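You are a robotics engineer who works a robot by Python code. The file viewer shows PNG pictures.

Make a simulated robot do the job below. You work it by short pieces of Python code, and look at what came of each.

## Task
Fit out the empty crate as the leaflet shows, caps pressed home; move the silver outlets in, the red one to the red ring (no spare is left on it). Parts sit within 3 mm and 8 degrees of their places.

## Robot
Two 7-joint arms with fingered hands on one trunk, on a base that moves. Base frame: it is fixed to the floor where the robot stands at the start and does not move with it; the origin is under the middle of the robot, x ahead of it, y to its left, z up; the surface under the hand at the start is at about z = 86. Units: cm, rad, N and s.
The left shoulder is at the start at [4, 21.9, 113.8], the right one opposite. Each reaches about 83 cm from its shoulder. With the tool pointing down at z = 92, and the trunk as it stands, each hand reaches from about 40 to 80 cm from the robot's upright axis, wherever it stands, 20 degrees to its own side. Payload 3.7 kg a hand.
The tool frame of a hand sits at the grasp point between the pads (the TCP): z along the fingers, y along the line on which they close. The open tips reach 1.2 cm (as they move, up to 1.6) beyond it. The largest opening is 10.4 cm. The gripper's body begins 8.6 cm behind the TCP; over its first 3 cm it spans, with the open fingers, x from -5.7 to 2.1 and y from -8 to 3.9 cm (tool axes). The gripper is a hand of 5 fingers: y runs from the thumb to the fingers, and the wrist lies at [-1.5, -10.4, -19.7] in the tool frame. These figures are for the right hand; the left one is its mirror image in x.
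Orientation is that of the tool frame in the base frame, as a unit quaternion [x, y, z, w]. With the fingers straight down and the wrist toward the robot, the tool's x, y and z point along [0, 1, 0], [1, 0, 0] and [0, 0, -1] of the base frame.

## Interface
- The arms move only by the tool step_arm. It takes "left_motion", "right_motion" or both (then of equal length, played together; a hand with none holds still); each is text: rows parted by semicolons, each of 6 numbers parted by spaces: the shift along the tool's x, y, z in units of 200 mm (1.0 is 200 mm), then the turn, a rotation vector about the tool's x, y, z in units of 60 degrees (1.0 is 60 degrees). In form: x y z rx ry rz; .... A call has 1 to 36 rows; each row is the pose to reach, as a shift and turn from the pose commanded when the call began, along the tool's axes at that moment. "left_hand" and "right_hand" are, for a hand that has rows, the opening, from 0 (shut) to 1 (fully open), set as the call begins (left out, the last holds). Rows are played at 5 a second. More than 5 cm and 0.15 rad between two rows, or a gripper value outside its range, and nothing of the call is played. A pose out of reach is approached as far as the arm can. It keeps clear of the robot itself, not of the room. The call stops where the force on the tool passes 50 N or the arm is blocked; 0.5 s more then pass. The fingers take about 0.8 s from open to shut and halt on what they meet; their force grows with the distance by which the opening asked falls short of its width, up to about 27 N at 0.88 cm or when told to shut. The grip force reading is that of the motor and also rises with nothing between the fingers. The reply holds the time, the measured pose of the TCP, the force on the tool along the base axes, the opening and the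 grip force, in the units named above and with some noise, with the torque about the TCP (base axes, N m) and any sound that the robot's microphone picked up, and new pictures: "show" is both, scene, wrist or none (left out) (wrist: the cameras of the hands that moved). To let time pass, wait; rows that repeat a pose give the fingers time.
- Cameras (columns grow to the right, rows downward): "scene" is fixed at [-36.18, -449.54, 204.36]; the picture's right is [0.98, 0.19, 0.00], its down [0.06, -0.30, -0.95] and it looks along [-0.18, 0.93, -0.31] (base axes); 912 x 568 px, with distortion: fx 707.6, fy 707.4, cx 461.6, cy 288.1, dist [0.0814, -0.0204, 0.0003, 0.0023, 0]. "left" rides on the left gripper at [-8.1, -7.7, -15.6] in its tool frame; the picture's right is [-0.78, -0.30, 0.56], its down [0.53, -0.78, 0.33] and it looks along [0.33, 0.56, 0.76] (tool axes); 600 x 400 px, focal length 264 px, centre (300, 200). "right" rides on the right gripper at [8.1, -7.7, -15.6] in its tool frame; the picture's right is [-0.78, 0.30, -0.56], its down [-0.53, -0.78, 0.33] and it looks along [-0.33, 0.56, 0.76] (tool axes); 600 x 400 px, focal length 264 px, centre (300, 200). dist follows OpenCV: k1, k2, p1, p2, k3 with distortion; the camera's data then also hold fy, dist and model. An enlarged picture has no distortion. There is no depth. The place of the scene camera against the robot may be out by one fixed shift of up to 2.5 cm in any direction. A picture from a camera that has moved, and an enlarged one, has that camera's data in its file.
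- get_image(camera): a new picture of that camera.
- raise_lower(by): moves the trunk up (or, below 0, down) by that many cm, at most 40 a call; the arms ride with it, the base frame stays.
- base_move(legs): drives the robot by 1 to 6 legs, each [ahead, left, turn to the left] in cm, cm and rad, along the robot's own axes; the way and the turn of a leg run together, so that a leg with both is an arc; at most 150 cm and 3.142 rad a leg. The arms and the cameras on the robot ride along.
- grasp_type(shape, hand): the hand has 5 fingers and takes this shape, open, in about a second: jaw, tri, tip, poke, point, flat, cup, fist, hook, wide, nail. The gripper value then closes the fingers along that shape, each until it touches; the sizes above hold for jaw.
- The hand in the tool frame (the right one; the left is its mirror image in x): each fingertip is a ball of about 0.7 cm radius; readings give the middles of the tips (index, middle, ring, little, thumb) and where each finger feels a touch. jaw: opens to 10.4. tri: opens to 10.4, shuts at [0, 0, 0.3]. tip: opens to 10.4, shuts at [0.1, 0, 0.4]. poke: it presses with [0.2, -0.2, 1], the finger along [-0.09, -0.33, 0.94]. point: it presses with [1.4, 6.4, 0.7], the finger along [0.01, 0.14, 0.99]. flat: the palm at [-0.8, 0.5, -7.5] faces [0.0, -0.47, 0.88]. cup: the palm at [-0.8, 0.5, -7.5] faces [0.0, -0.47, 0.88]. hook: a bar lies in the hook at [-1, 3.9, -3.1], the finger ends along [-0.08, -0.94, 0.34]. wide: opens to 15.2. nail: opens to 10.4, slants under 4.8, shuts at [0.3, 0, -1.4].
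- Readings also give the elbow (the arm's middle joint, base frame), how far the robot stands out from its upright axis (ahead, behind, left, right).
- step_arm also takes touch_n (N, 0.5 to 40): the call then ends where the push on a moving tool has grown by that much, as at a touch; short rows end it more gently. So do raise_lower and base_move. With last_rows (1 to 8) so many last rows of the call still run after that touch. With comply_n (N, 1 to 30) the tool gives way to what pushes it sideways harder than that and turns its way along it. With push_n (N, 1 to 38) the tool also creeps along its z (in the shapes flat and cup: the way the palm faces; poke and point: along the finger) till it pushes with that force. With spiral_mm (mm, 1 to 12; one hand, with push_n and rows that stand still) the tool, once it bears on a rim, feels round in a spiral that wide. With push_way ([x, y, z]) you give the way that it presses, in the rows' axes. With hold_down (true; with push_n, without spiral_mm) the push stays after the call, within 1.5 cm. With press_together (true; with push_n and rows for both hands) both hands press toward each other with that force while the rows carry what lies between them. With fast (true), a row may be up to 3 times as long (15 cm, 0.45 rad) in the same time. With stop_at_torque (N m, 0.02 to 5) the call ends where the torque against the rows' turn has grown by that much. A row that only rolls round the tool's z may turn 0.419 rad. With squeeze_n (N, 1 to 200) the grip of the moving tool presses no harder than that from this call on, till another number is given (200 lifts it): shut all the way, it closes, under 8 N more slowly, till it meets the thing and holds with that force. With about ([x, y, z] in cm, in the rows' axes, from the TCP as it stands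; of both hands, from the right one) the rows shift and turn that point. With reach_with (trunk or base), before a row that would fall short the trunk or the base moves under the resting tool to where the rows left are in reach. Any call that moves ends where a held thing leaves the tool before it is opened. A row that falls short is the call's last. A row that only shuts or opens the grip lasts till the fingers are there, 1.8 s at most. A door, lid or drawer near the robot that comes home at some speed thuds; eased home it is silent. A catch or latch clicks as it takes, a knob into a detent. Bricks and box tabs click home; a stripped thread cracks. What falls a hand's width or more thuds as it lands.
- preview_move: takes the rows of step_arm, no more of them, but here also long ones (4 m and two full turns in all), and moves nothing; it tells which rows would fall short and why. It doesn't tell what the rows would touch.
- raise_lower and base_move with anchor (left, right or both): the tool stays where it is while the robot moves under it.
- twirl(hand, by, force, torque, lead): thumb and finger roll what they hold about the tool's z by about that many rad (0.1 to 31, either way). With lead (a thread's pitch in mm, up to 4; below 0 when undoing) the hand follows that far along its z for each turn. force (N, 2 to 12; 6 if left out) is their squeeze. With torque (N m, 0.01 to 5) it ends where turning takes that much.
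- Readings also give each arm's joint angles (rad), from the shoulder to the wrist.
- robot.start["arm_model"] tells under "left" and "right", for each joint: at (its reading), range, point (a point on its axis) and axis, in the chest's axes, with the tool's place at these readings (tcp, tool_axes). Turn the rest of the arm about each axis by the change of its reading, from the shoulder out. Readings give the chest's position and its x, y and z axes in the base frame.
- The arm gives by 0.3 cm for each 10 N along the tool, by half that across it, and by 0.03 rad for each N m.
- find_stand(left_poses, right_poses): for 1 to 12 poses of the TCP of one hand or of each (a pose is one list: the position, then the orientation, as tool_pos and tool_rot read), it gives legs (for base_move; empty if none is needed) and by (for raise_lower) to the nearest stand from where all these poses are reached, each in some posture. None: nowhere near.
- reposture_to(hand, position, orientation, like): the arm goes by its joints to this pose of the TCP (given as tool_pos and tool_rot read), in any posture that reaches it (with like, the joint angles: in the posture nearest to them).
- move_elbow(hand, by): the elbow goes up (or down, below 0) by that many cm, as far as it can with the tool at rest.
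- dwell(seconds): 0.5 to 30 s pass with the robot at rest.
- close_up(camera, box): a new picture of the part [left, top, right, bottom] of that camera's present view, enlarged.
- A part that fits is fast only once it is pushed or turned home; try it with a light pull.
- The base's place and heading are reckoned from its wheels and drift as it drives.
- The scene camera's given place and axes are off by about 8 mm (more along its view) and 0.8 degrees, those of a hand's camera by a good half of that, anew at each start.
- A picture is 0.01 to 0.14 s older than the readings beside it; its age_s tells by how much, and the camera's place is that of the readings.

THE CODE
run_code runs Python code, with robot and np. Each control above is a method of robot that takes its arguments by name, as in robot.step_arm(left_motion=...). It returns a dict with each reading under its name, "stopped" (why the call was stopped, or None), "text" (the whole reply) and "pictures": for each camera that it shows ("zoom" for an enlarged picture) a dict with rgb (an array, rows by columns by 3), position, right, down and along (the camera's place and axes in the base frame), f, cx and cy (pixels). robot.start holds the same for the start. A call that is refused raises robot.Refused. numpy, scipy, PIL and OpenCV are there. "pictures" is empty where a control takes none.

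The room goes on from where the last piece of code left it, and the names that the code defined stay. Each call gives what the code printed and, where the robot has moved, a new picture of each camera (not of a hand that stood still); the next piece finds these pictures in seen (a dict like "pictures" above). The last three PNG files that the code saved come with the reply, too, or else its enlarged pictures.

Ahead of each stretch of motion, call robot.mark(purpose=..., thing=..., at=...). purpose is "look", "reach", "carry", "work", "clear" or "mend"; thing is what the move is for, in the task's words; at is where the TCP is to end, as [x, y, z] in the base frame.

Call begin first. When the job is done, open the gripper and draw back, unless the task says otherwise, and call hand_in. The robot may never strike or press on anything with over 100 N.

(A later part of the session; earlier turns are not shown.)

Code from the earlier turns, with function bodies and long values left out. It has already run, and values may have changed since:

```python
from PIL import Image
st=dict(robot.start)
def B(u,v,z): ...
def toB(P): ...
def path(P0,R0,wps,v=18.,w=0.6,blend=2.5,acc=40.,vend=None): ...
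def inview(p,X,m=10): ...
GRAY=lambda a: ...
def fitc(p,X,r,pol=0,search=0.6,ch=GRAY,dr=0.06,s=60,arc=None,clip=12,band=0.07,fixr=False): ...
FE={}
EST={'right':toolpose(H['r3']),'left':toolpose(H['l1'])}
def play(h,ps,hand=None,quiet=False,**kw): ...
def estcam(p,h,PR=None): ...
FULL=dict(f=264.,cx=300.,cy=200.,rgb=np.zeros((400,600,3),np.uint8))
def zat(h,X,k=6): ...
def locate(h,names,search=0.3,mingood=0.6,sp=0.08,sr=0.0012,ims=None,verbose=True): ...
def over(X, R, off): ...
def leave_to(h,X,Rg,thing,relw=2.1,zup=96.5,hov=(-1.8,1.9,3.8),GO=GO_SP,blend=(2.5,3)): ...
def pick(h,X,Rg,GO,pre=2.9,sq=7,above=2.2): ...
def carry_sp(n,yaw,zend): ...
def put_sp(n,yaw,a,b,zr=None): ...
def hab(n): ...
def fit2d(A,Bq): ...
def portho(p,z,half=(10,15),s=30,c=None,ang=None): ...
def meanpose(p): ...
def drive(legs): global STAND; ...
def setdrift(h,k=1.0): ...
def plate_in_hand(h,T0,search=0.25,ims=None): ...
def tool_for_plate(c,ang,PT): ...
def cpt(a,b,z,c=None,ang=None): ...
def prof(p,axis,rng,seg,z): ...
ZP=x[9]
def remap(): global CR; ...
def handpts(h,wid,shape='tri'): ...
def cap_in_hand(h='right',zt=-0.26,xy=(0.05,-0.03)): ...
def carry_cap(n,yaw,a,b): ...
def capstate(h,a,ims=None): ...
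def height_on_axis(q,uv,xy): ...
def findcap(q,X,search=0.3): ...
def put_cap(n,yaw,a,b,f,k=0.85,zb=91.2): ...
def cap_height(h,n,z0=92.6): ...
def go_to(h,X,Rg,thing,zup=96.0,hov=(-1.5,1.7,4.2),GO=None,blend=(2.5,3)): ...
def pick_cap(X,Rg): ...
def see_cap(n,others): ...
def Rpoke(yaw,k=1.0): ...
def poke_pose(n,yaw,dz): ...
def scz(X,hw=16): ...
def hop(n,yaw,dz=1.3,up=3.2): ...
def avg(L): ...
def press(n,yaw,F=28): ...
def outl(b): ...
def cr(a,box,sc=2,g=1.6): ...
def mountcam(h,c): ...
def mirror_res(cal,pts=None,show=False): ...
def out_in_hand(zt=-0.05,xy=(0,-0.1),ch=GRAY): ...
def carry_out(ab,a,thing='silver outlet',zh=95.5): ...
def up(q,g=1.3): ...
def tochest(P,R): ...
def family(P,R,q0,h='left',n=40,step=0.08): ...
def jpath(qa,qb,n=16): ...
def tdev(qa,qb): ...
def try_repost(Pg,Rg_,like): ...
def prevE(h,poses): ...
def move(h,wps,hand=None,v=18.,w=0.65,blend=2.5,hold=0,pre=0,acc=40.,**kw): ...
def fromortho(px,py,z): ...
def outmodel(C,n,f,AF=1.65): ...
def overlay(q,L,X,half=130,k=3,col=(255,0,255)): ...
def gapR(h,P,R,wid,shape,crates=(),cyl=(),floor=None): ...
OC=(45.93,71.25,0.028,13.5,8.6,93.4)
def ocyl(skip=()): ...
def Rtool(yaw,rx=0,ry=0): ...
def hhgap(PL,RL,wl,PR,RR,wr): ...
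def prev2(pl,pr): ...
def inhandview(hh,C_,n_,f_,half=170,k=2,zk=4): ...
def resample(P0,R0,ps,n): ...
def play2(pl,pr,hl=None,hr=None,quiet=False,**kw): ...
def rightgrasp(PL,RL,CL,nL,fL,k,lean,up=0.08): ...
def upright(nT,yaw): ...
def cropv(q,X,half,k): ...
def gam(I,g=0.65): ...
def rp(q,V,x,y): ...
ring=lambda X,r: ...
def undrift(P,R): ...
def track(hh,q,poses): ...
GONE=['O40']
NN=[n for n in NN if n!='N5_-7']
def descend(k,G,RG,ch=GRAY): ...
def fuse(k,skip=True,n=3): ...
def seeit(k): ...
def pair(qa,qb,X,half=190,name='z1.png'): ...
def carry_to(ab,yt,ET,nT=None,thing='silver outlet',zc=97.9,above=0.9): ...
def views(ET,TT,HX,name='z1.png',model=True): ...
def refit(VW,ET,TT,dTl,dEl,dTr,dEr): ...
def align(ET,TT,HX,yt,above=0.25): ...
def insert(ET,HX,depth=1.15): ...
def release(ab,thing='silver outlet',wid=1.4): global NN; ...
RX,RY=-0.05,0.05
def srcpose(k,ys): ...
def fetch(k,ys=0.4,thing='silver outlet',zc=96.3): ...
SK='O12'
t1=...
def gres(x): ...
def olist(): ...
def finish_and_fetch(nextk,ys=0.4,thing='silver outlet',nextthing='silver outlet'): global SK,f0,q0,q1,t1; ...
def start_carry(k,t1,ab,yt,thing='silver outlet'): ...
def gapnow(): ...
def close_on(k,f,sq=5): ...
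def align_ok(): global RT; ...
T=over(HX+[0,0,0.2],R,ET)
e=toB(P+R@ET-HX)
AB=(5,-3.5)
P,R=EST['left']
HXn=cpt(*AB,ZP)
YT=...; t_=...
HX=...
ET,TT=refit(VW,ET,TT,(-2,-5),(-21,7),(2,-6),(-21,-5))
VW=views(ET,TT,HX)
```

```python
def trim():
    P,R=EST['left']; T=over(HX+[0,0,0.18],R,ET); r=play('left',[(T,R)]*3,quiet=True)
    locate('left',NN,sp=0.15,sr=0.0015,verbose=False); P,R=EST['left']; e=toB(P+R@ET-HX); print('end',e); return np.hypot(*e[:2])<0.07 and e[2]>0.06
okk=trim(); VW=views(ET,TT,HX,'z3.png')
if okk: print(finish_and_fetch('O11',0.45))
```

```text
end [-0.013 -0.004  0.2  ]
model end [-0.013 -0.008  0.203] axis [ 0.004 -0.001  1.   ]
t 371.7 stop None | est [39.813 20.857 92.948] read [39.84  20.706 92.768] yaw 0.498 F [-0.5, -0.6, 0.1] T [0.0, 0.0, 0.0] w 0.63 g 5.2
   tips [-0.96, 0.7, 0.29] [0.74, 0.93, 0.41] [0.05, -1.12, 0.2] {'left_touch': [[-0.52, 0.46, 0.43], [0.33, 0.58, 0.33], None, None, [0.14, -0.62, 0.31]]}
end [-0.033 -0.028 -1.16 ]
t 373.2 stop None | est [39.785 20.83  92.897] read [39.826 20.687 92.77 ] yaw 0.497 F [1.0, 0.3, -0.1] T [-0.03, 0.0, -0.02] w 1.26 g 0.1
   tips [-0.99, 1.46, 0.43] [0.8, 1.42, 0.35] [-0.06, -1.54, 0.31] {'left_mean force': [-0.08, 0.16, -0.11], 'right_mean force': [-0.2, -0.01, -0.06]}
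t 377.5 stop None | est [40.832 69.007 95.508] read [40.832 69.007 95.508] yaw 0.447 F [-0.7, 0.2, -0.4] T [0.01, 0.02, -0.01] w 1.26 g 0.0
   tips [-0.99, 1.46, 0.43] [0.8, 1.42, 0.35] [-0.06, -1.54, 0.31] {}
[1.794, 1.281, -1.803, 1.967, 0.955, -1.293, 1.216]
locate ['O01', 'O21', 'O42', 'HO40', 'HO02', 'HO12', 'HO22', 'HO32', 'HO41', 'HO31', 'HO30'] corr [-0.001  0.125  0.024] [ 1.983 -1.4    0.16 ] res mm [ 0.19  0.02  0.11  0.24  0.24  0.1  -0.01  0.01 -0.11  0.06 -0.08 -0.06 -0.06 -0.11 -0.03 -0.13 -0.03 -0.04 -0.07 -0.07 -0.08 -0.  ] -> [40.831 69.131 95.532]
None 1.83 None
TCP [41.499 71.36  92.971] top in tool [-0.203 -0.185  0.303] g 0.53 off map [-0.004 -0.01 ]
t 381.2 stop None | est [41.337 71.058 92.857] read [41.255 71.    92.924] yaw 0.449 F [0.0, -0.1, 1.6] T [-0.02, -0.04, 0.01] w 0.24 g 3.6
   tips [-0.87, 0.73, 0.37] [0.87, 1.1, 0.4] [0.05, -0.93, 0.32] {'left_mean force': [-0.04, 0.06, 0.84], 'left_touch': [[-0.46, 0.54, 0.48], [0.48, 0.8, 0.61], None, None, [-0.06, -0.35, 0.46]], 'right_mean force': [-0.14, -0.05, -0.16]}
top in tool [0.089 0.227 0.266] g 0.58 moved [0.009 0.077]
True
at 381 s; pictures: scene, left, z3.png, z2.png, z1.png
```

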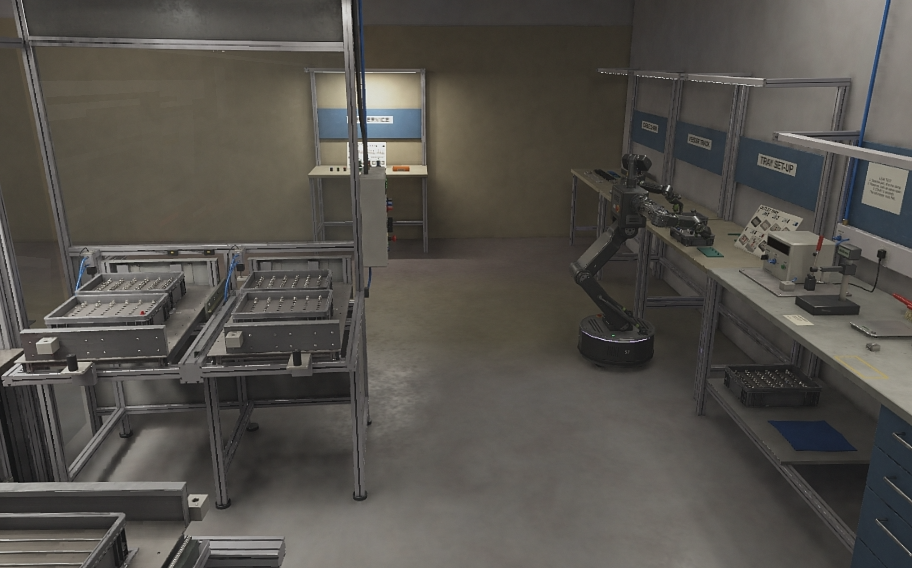

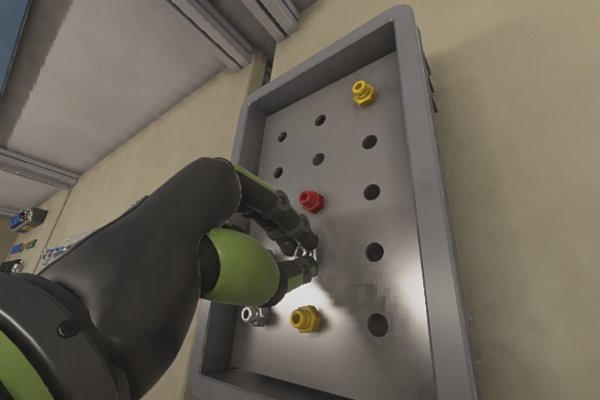

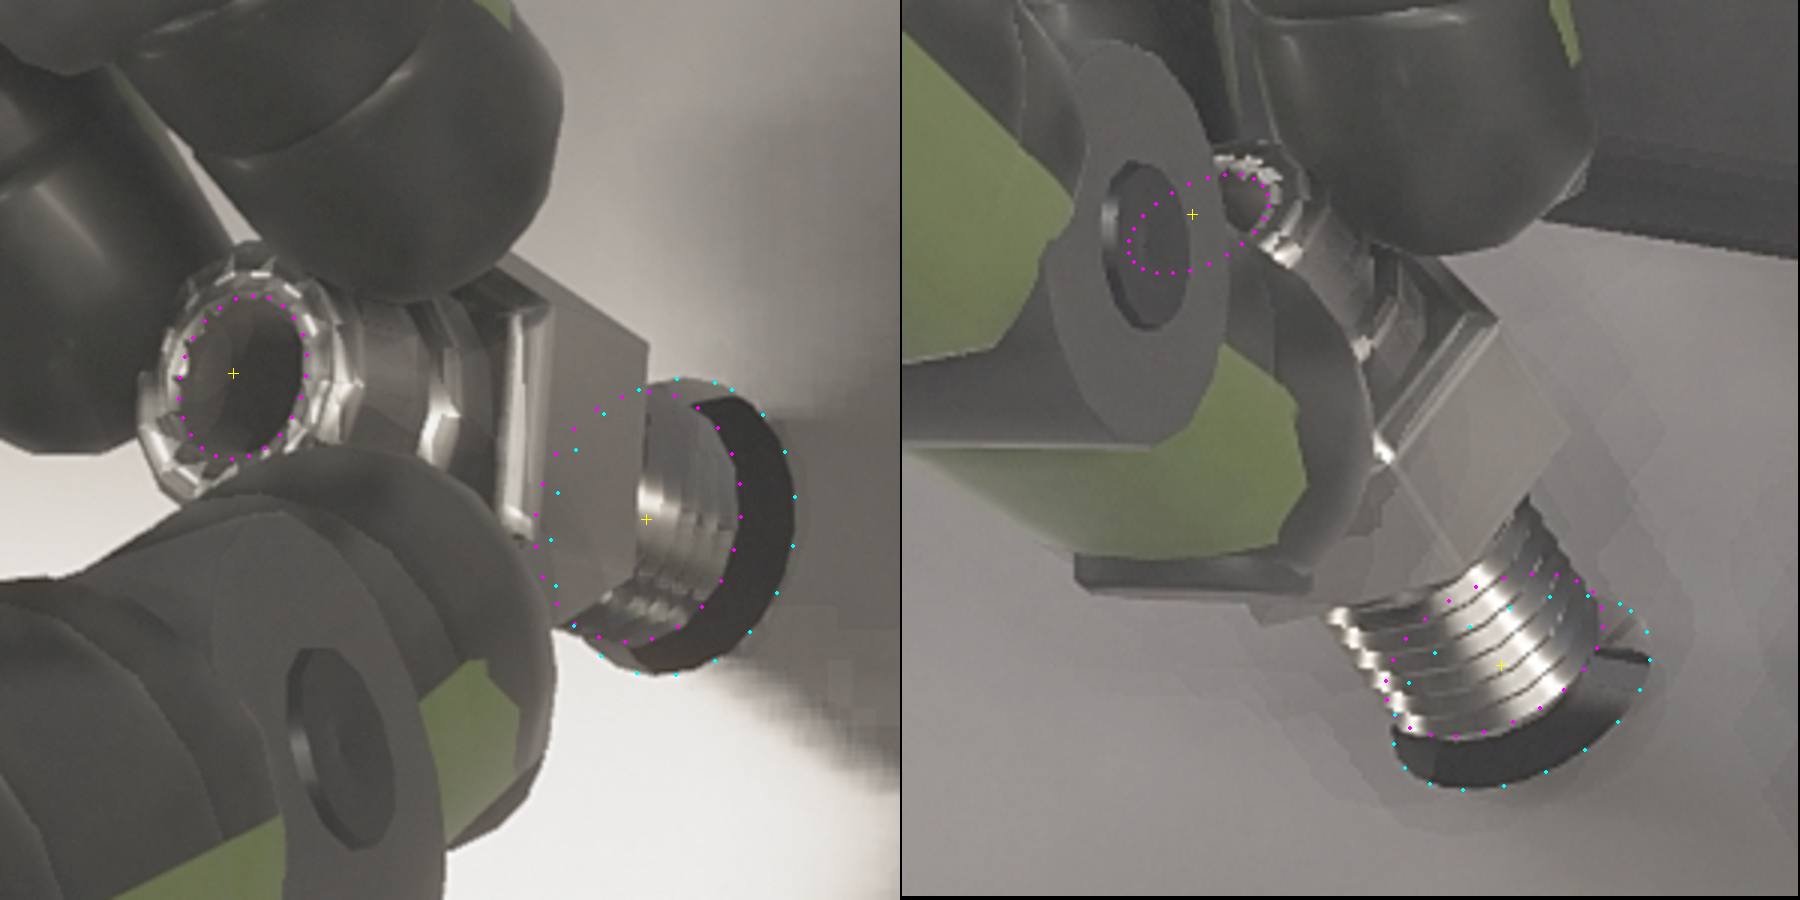

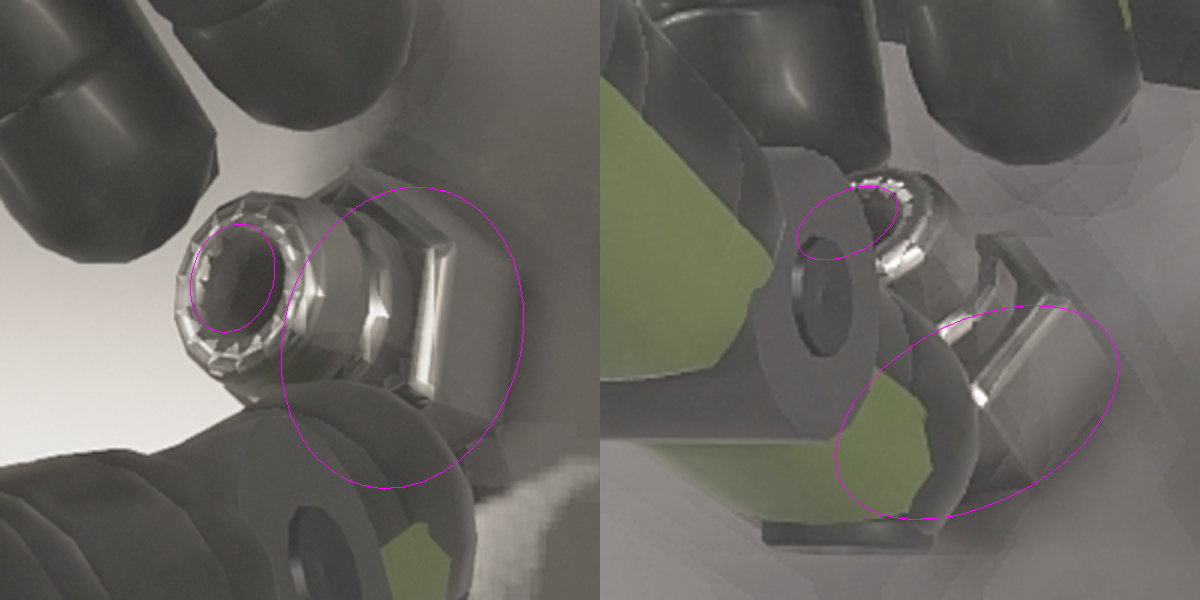

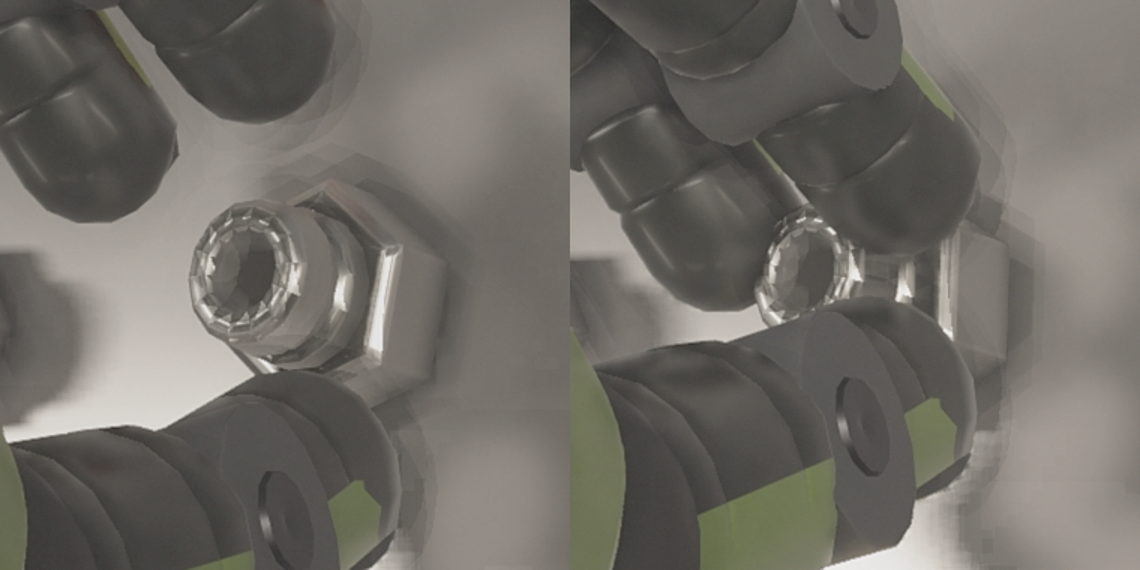

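```python
AB,YT=(0,-3.5),-0.1
ET,TT,HX=start_carry(SK,t1,AB,YT); VW=views(ET,TT,HX)
ims=[]
for ab in[(5,-10.5),(-5,-10.5)]:
    X=cpt(*ab,92.49)
    for hh in('left','right'):
        if inview(estcam(FULL,hh),X,10):
            for r0 in(0.7,):
                f=fitc(zat(hh,X,5),X,r0,0,0.25,GRAY,dr=0.12); ims.append(f['im']); print(ab,hh,toB(f['X']-X),f['r'],f['good'])
I=Image.new('RGB',(240*len(ims),240))
for i,m in enumerate(ims): I.paste(m,(240*i,0))
I.save('z2.png')
```

```text
t 386.4 stop None | est [34.631 20.753 94.844] read [34.72  20.657 94.832] yaw -0.098 F [-0.3, 0.4, -1.0] T [-0.01, -0.01, 0.0] w 0.31 g 3.7
   tips [-0.87, 0.73, 0.37] [0.87, 1.1, 0.4] [-0.04, -1.06, 0.3] {'left_touch': [[-0.45, 0.49, 0.5], [0.47, 0.66, 0.43], None, None, [0.02, -0.36, 0.37]]}
[1.754, 0.028, -1.731, 1.836, 1.005, -1.555, 1.73]
model end [ 0.158 -0.168  0.742] axis [0.001 0.    1.   ]
(5, -10.5) left [ 0.013 -0.038  0.   ] 0.7070501845157063 0.6888888888888889
(5, -10.5) right [ 0.004 -0.057  0.   ] 0.6968452789885937 0.8555555555555555
(-5, -10.5) left [ 0.003 -0.063  0.   ] 0.6730000079563001 1.0
(-5, -10.5) right [ 0.014 -0.05   0.   ] 0.6883328324970784 0.7111111111111111
at 386 s; pictures: scene, left, z1.png, z2.png
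```

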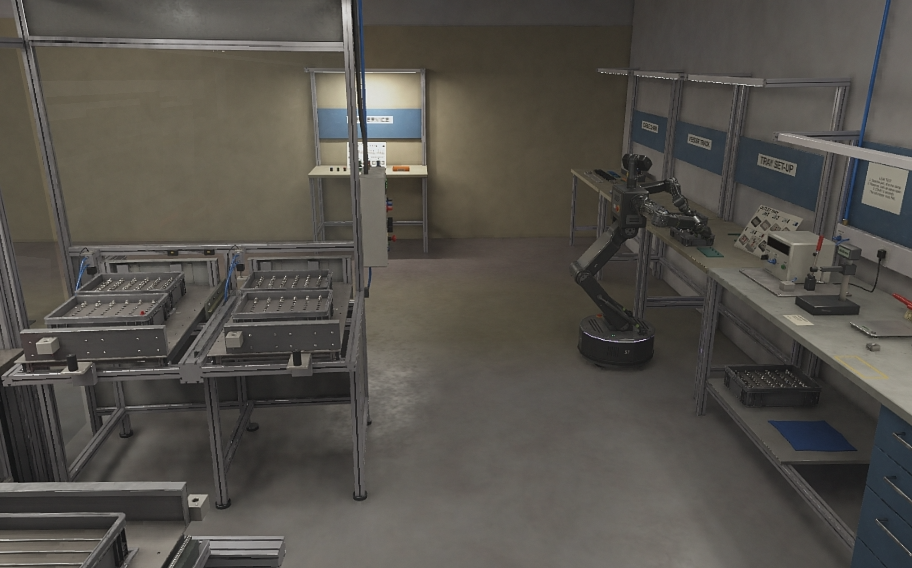

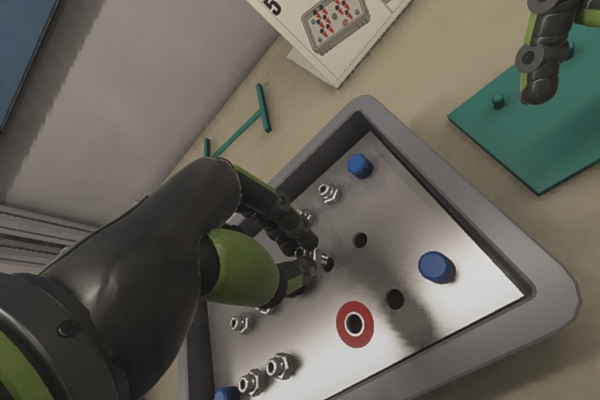

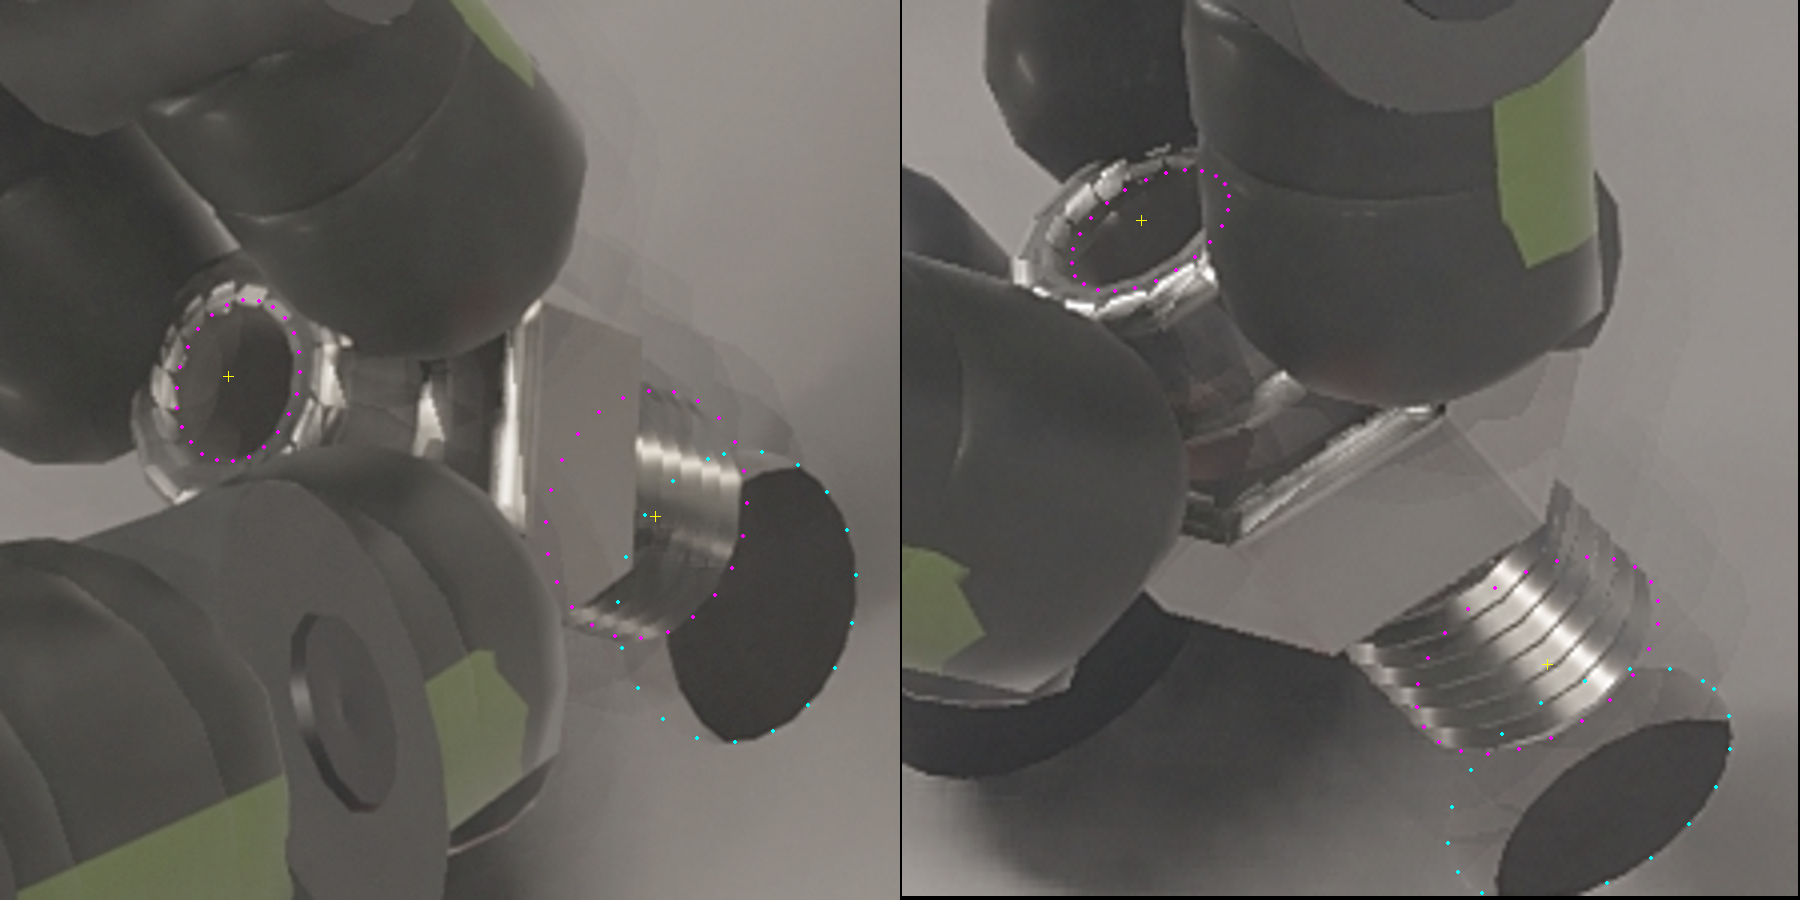

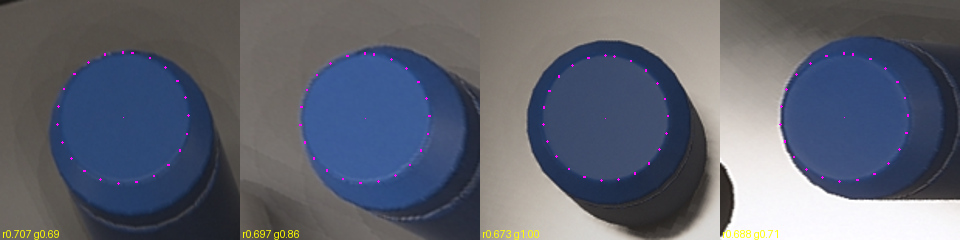

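```python
for nm,ab in(('KF',(5,-10.5)),('KN',(-5,-10.5))): FE[nm]=(cpt(*ab,92.49)+B(0.008,-0.052,0),0.685,0,GRAY); NN.append(nm)
ET,TT=refit(VW,ET,TT,(-4,1),(-5,-1),(-6,-3),(-4,-3))
okk=align_ok(); VW=views(ET,TT,HX)
q=np.array(st['left_joint angles'])
for k in('O10','O00'):
    for ys in(0.45,0.55):
        G_,HV_,RG_=srcpose(k,ys); P0,R0=EST['left']
        o=track('left',q,path(P0,R0,[(np.r_[P0[:2],97],R0),(np.r_[HV_[:2],97],RG_),(G_,RG_),(G_+[0,0,5],RG_)],v=20))
        print(k,ys,'max q2 %.2f'%max(x[0][1] for x in o),o[-1][0].round(2),gapR('left',G_,RG_,2.0,'tri',[OC],ocyl(GONE+[k])))
```

```text
res [-0.1  0.1  0.1  0.1  0.2  0.1 -0.  -0.2  0.1  0.1 -0.  -0.2] 
top in tool [0.102 0.224 0.249] end in tool [-0.155  0.011  3.232] end to hole [ 0.158 -0.164  0.77 ] axis [-0.     0.003  1.   ]
t 387.0 stop None | est [34.565 20.835 94.314] read [34.679 20.826 94.238] yaw -0.100 F [0.0, 0.0, 0.2] T [0.01, 0.0, -0.01] w 0.31 g 3.6
   tips [-0.87, 0.73, 0.37] [0.87, 1.1, 0.4] [-0.04, -1.06, 0.3] {'left_touch': [[-0.54, 0.49, 0.45], [0.5, 0.84, 0.42], None, None, [0.02, -0.3, 0.31]]}
end [0.007 0.078 0.281]
{'wu': 4.75, 'wv': 7.92, 'cyl': 1.27}
model end [0.009 0.081 0.274] axis [0.    0.002 1.   ]
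O10 0.45 max q2 1.38 [ 1.88  1.38 -1.83  1.81  1.06 -1.2   0.96] {'wu': 5.67, 'wv': 0.86, 'cyl': 0.9}
O10 0.55 max q2 1.35 [ 1.88  1.35 -1.83  1.81  1.02 -1.27  1.08] {'wu': 5.82, 'wv': 0.64, 'cyl': 0.94}
O00 0.45 max q2 1.52 [ 1.9   1.51 -1.81  1.97  1.04 -1.26  0.97] {'wu': 1.44, 'wv': 0.86, 'cyl': 0.89}
O00 0.55 max q2 1.49 [ 1.9   1.48 -1.82  1.98  1.   -1.33  1.09] {'wu': 1.56, 'wv': 0.63, 'cyl': 0.93}
at 387 s; pictures: scene, left, z1.png
```

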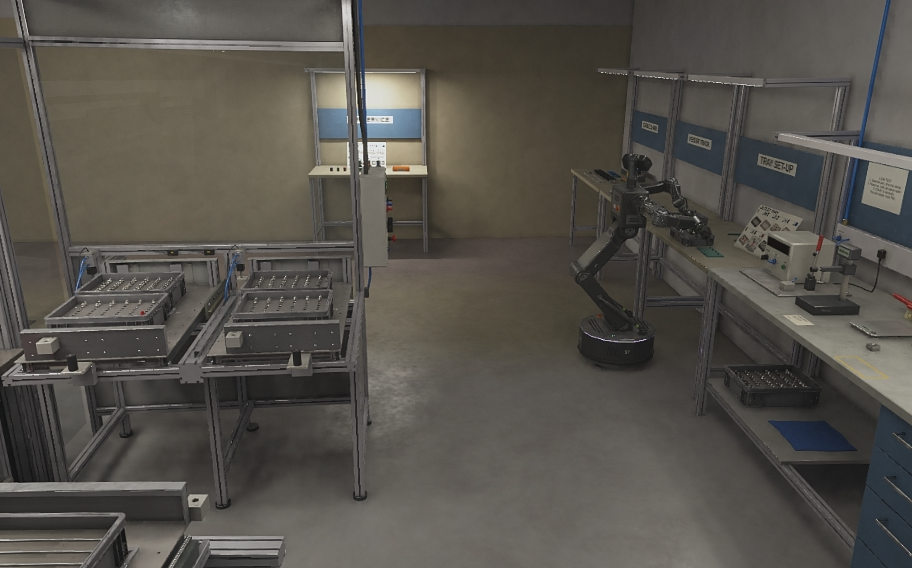

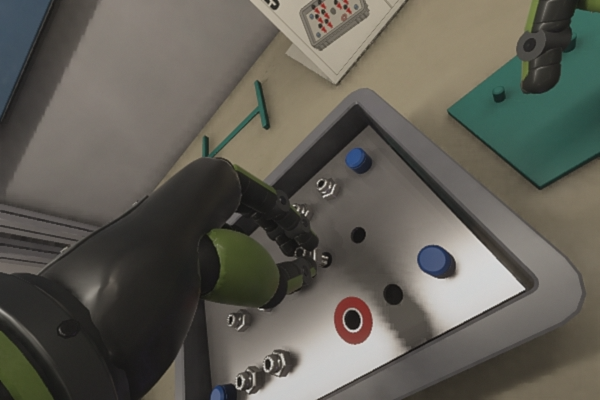

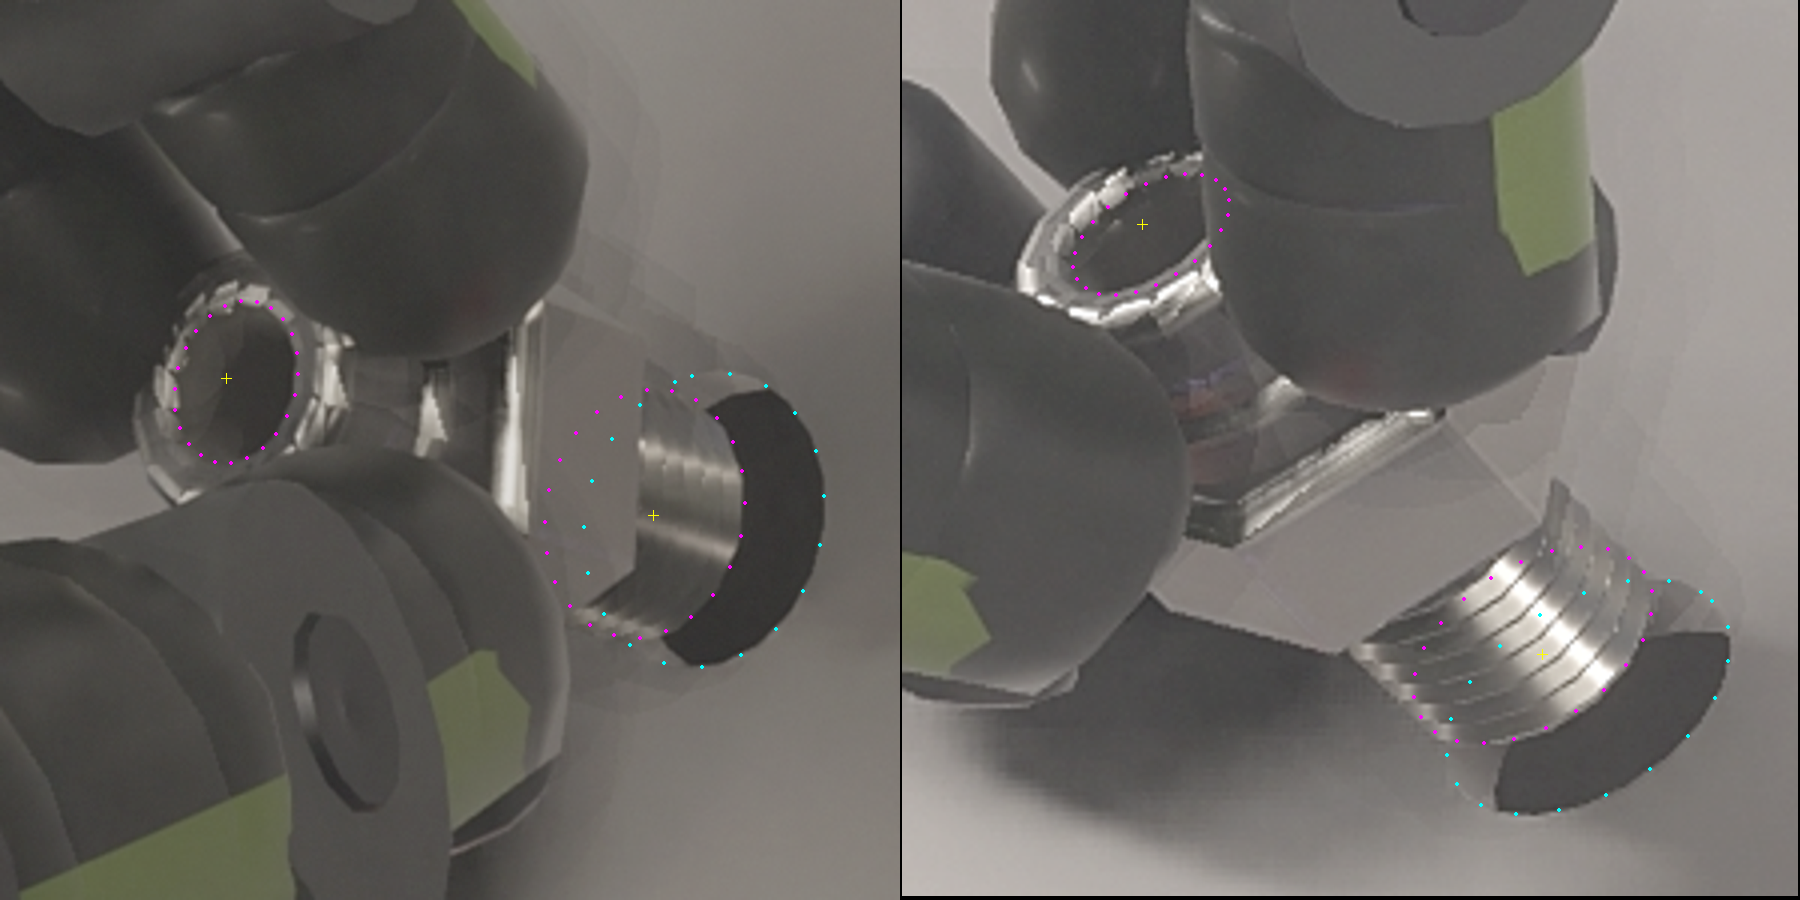

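```python
print(finish_and_fetch('O10',0.5))
```

```text
t 388.5 stop None | est [34.532 20.84  92.977] read [34.453 20.825 92.972] yaw -0.098 F [0.7, 0.1, -0.3] T [0.04, 0.04, -0.02] w 0.31 g 3.3
   tips [-0.87, 0.73, 0.37] [0.87, 1.1, 0.4] [-0.04, -1.06, 0.3] {'left_touch': [[-0.47, 0.47, 0.5], [0.46, 0.65, 0.36], None, None, [-0.01, -0.32, 0.27]]}
end [-0.107 -0.032 -0.973]
t 390.0 stop None | est [34.441 20.814 93.083] read [34.456 20.827 92.959] yaw -0.099 F [-0.3, 0.5, -0.5] T [-0.02, -0.03, -0.03] w 1.27 g 0.1
   tips [-0.85, 1.45, 0.35] [0.97, 1.37, 0.43] [0.01, -1.6, 0.31] {'left_mean force': [-0.01, 0.01, -0.13], 'right_mean force': [0.14, 0.23, -0.09]}
t 394.9 stop None | est [40.641 74.428 95.937] read [40.665 74.549 95.953] yaw 0.498 F [-0.3, 0.9, -0.8] T [-0.03, 0.0, -0.02] w 1.27 g 0.0
   tips [-0.85, 1.45, 0.35] [0.97, 1.37, 0.43] [0.01, -1.6, 0.31] {}
[1.831, 1.36, -1.822, 1.883, 0.983, -1.248, 1.108]
locate ['O01', 'O20', 'O21', 'O42', 'HO40', 'HO02', 'HO12', 'HO22', 'HO32', 'HO41', 'HO31', 'HO30', 'HO11'] corr [-0.033  0.138  0.066] [ 2.517 -1.932 -0.771] res mm [ 0.07  0.01  0.25  0.04  0.07  0.2   0.12  0.17 -0.05 -0.02 -0.03  0.08 -0.03 -0.03 -0.03 -0.08 -0.   -0.11 -0.02 -0.05 -0.07 -0.09 -0.11 -0.06 -0.14 -0.03] -> [40.608 74.566 96.003]
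None 1.77 None
TCP [41.312 75.94  92.622] top in tool [ 0.16   0.06  -0.017] g 0.60 off map [-0.007 -0.015]
t 397.5 stop None | est [41.235 76.048 92.805] read [41.357 76.    92.8  ] yaw 0.498 F [-0.2, -0.2, 1.6] T [0.0, 0.02, 0.01] w 0.15 g 4.1
   tips [-0.79, 0.9, 0.45] [0.83, 1.14, 0.45] [-0.03, -0.99, 0.41] {'left_mean force': [-0.05, 0.06, 1.13], 'left_touch': [[-0.36, 0.62, 0.45], [0.42, 0.88, 0.94], None, None, [0.06, -0.5, 0.48]], 'right_mean force': [0.01, -0.01, 0.04]}
top in tool [0.032 0.154 0.177] g 0.51 moved [0.106 0.074]
True
at 398 s; pictures: scene, left, z2.png, z1.png
```

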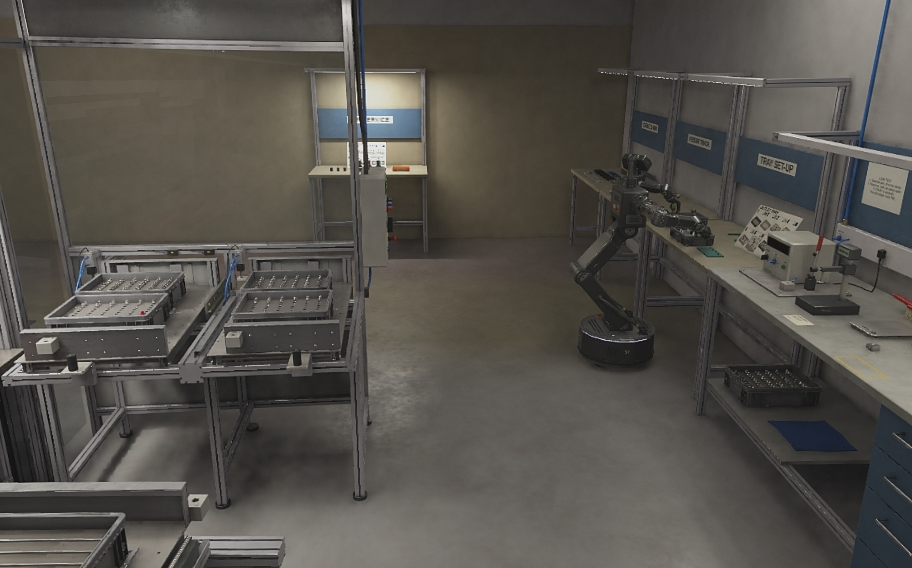

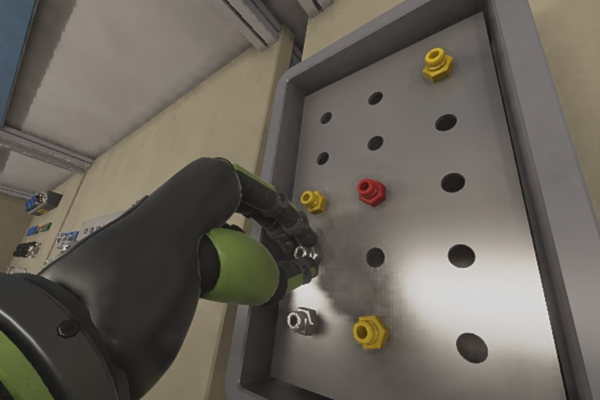

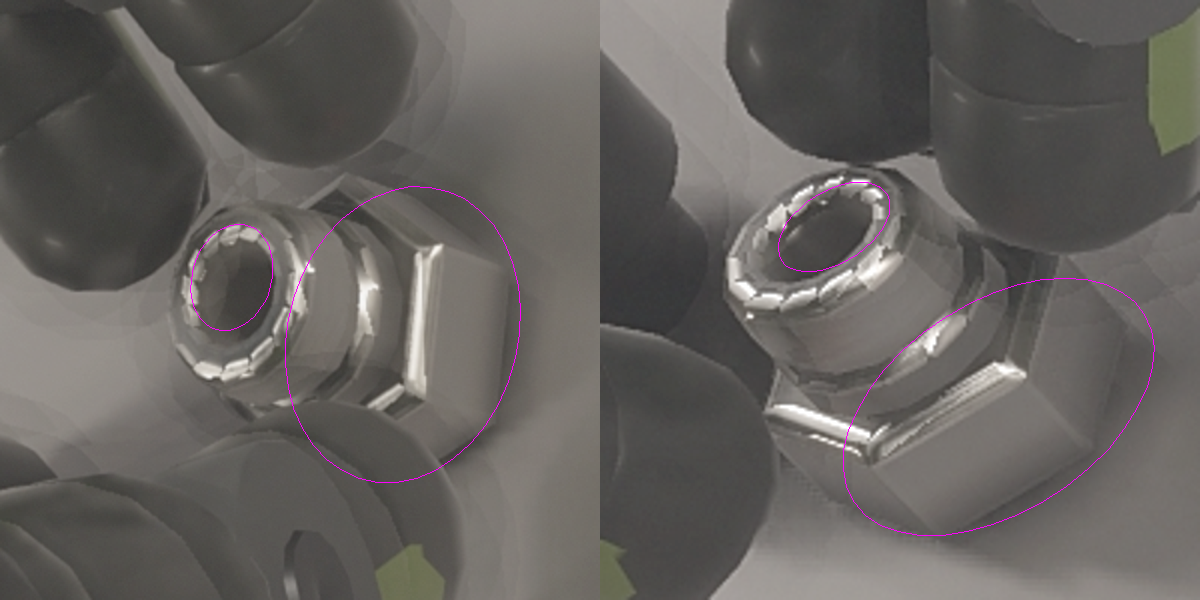

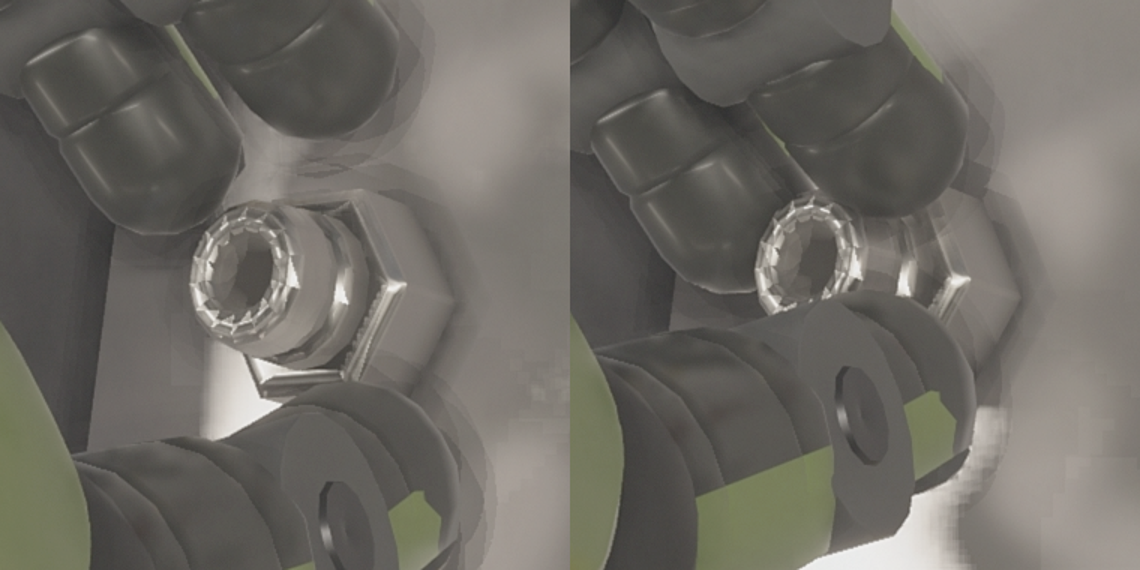

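```python
AB,YT=(0,-7),-0.1
ET,TT,HX=start_carry(SK,t1,AB,YT); VW=views(ET,TT,HX)
```

```text
t 403.1 stop None | est [34.745 17.007 95.026] read [34.745 17.007 95.026] yaw -0.100 F [-0.6, -0.2, 0.0] T [-0.05, 0.0, -0.03] w 0.14 g 5.0
   tips [-0.78, 0.79, 0.38] [0.87, 1.12, 0.5] [-0.03, -0.97, 0.37] {'left_touch': [[-0.55, 0.6, 0.35], [0.57, 0.8, 0.89], None, None, [0.05, -0.37, 0.49]]}
[1.67, -0.073, -1.649, 1.717, 0.951, -1.634, 1.667]
model end [ 0.028 -0.284  1.113] axis [0.003 0.006 1.   ]
at 403 s; pictures: scene, left, z1.png
```

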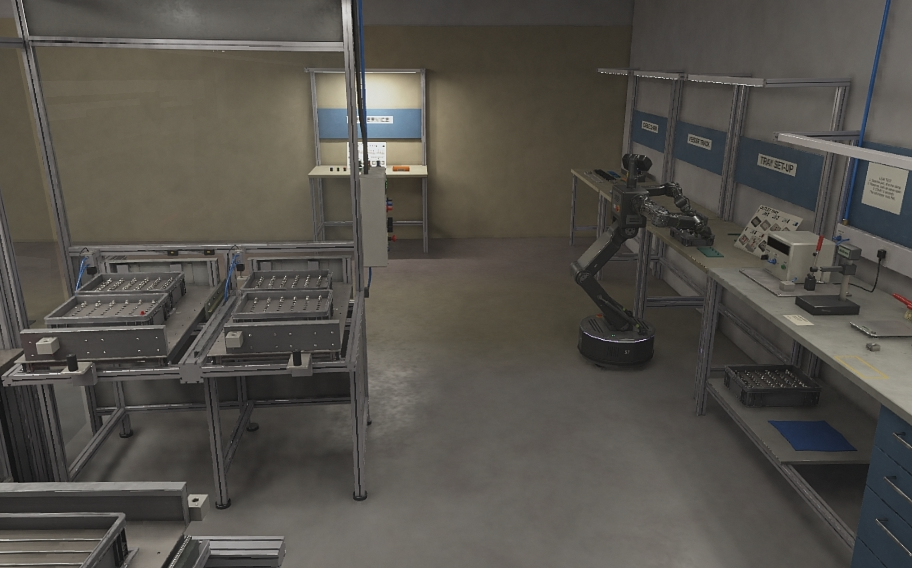

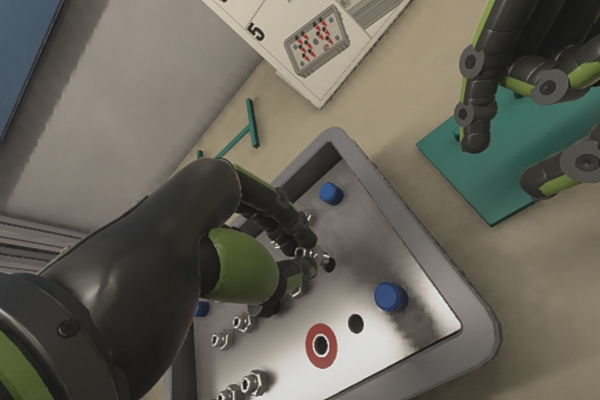

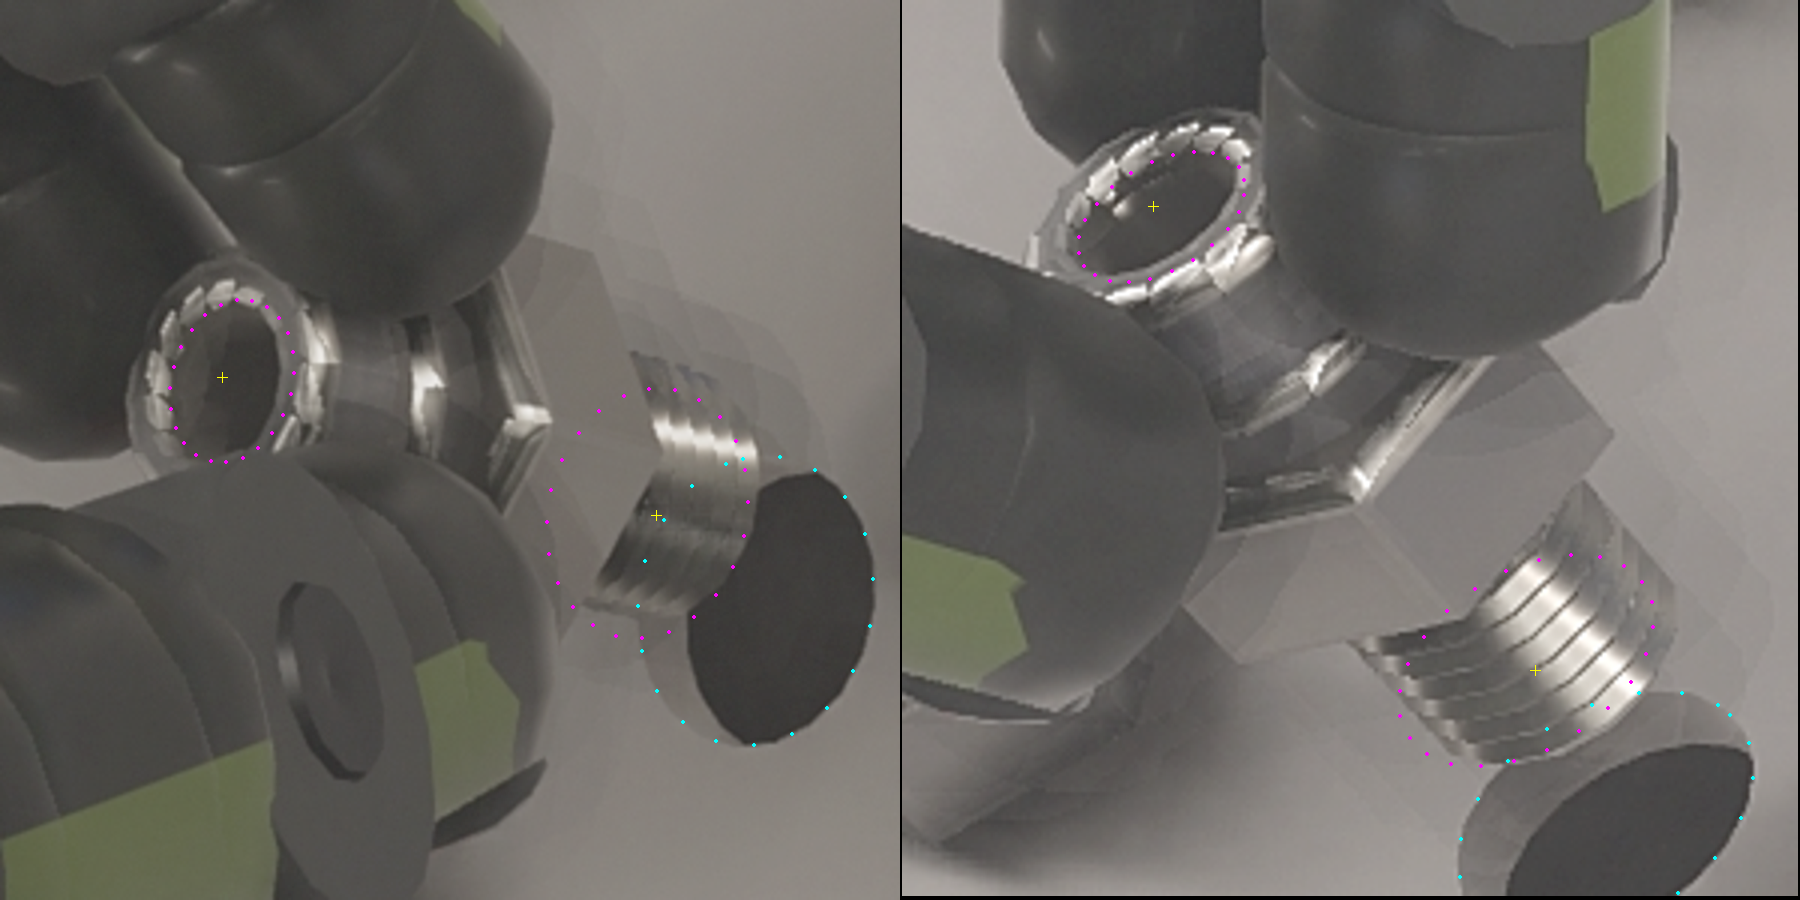

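```python
ET,TT=refit(VW,ET,TT,(-7,0),(13,-21),(-4,-3),(23,-3))
okk=align_ok(); VW=views(ET,TT,HX)
```

```text
res [ 0.2  0.1  0.  -0.2  0.1  0.  -0.  -0.1  0.   0.2  0.1 -0.1] 
top in tool [0.056 0.161 0.172] end in tool [-0.358 -0.027  3.138] end to hole [ 0.056 -0.402  1.137] axis [-0.004  0.053  0.999]
t 403.9 stop None | est [34.65  17.366 94.253] read [34.884 17.323 94.23 ] yaw -0.103 F [0.9, 0.3, -0.7] T [-0.04, 0.0, 0.01] w 0.13 g 5.3
   tips [-0.79, 0.97, 0.35] [0.87, 1.12, 0.5] [-0.03, -0.97, 0.37] {'left_touch': [[-0.48, 0.6, 0.41], [0.48, 0.79, 0.55], None, None, [0.11, -0.46, 0.53]]}
end [0.142 0.05  0.294]
{'wu': 4.64, 'wv': 4.39, 'cyl': 1.28}
model end [0.144 0.055 0.288] axis [ 0.002 -0.004  1.   ]
at 404 s; pictures: scene, left, z1.png
```

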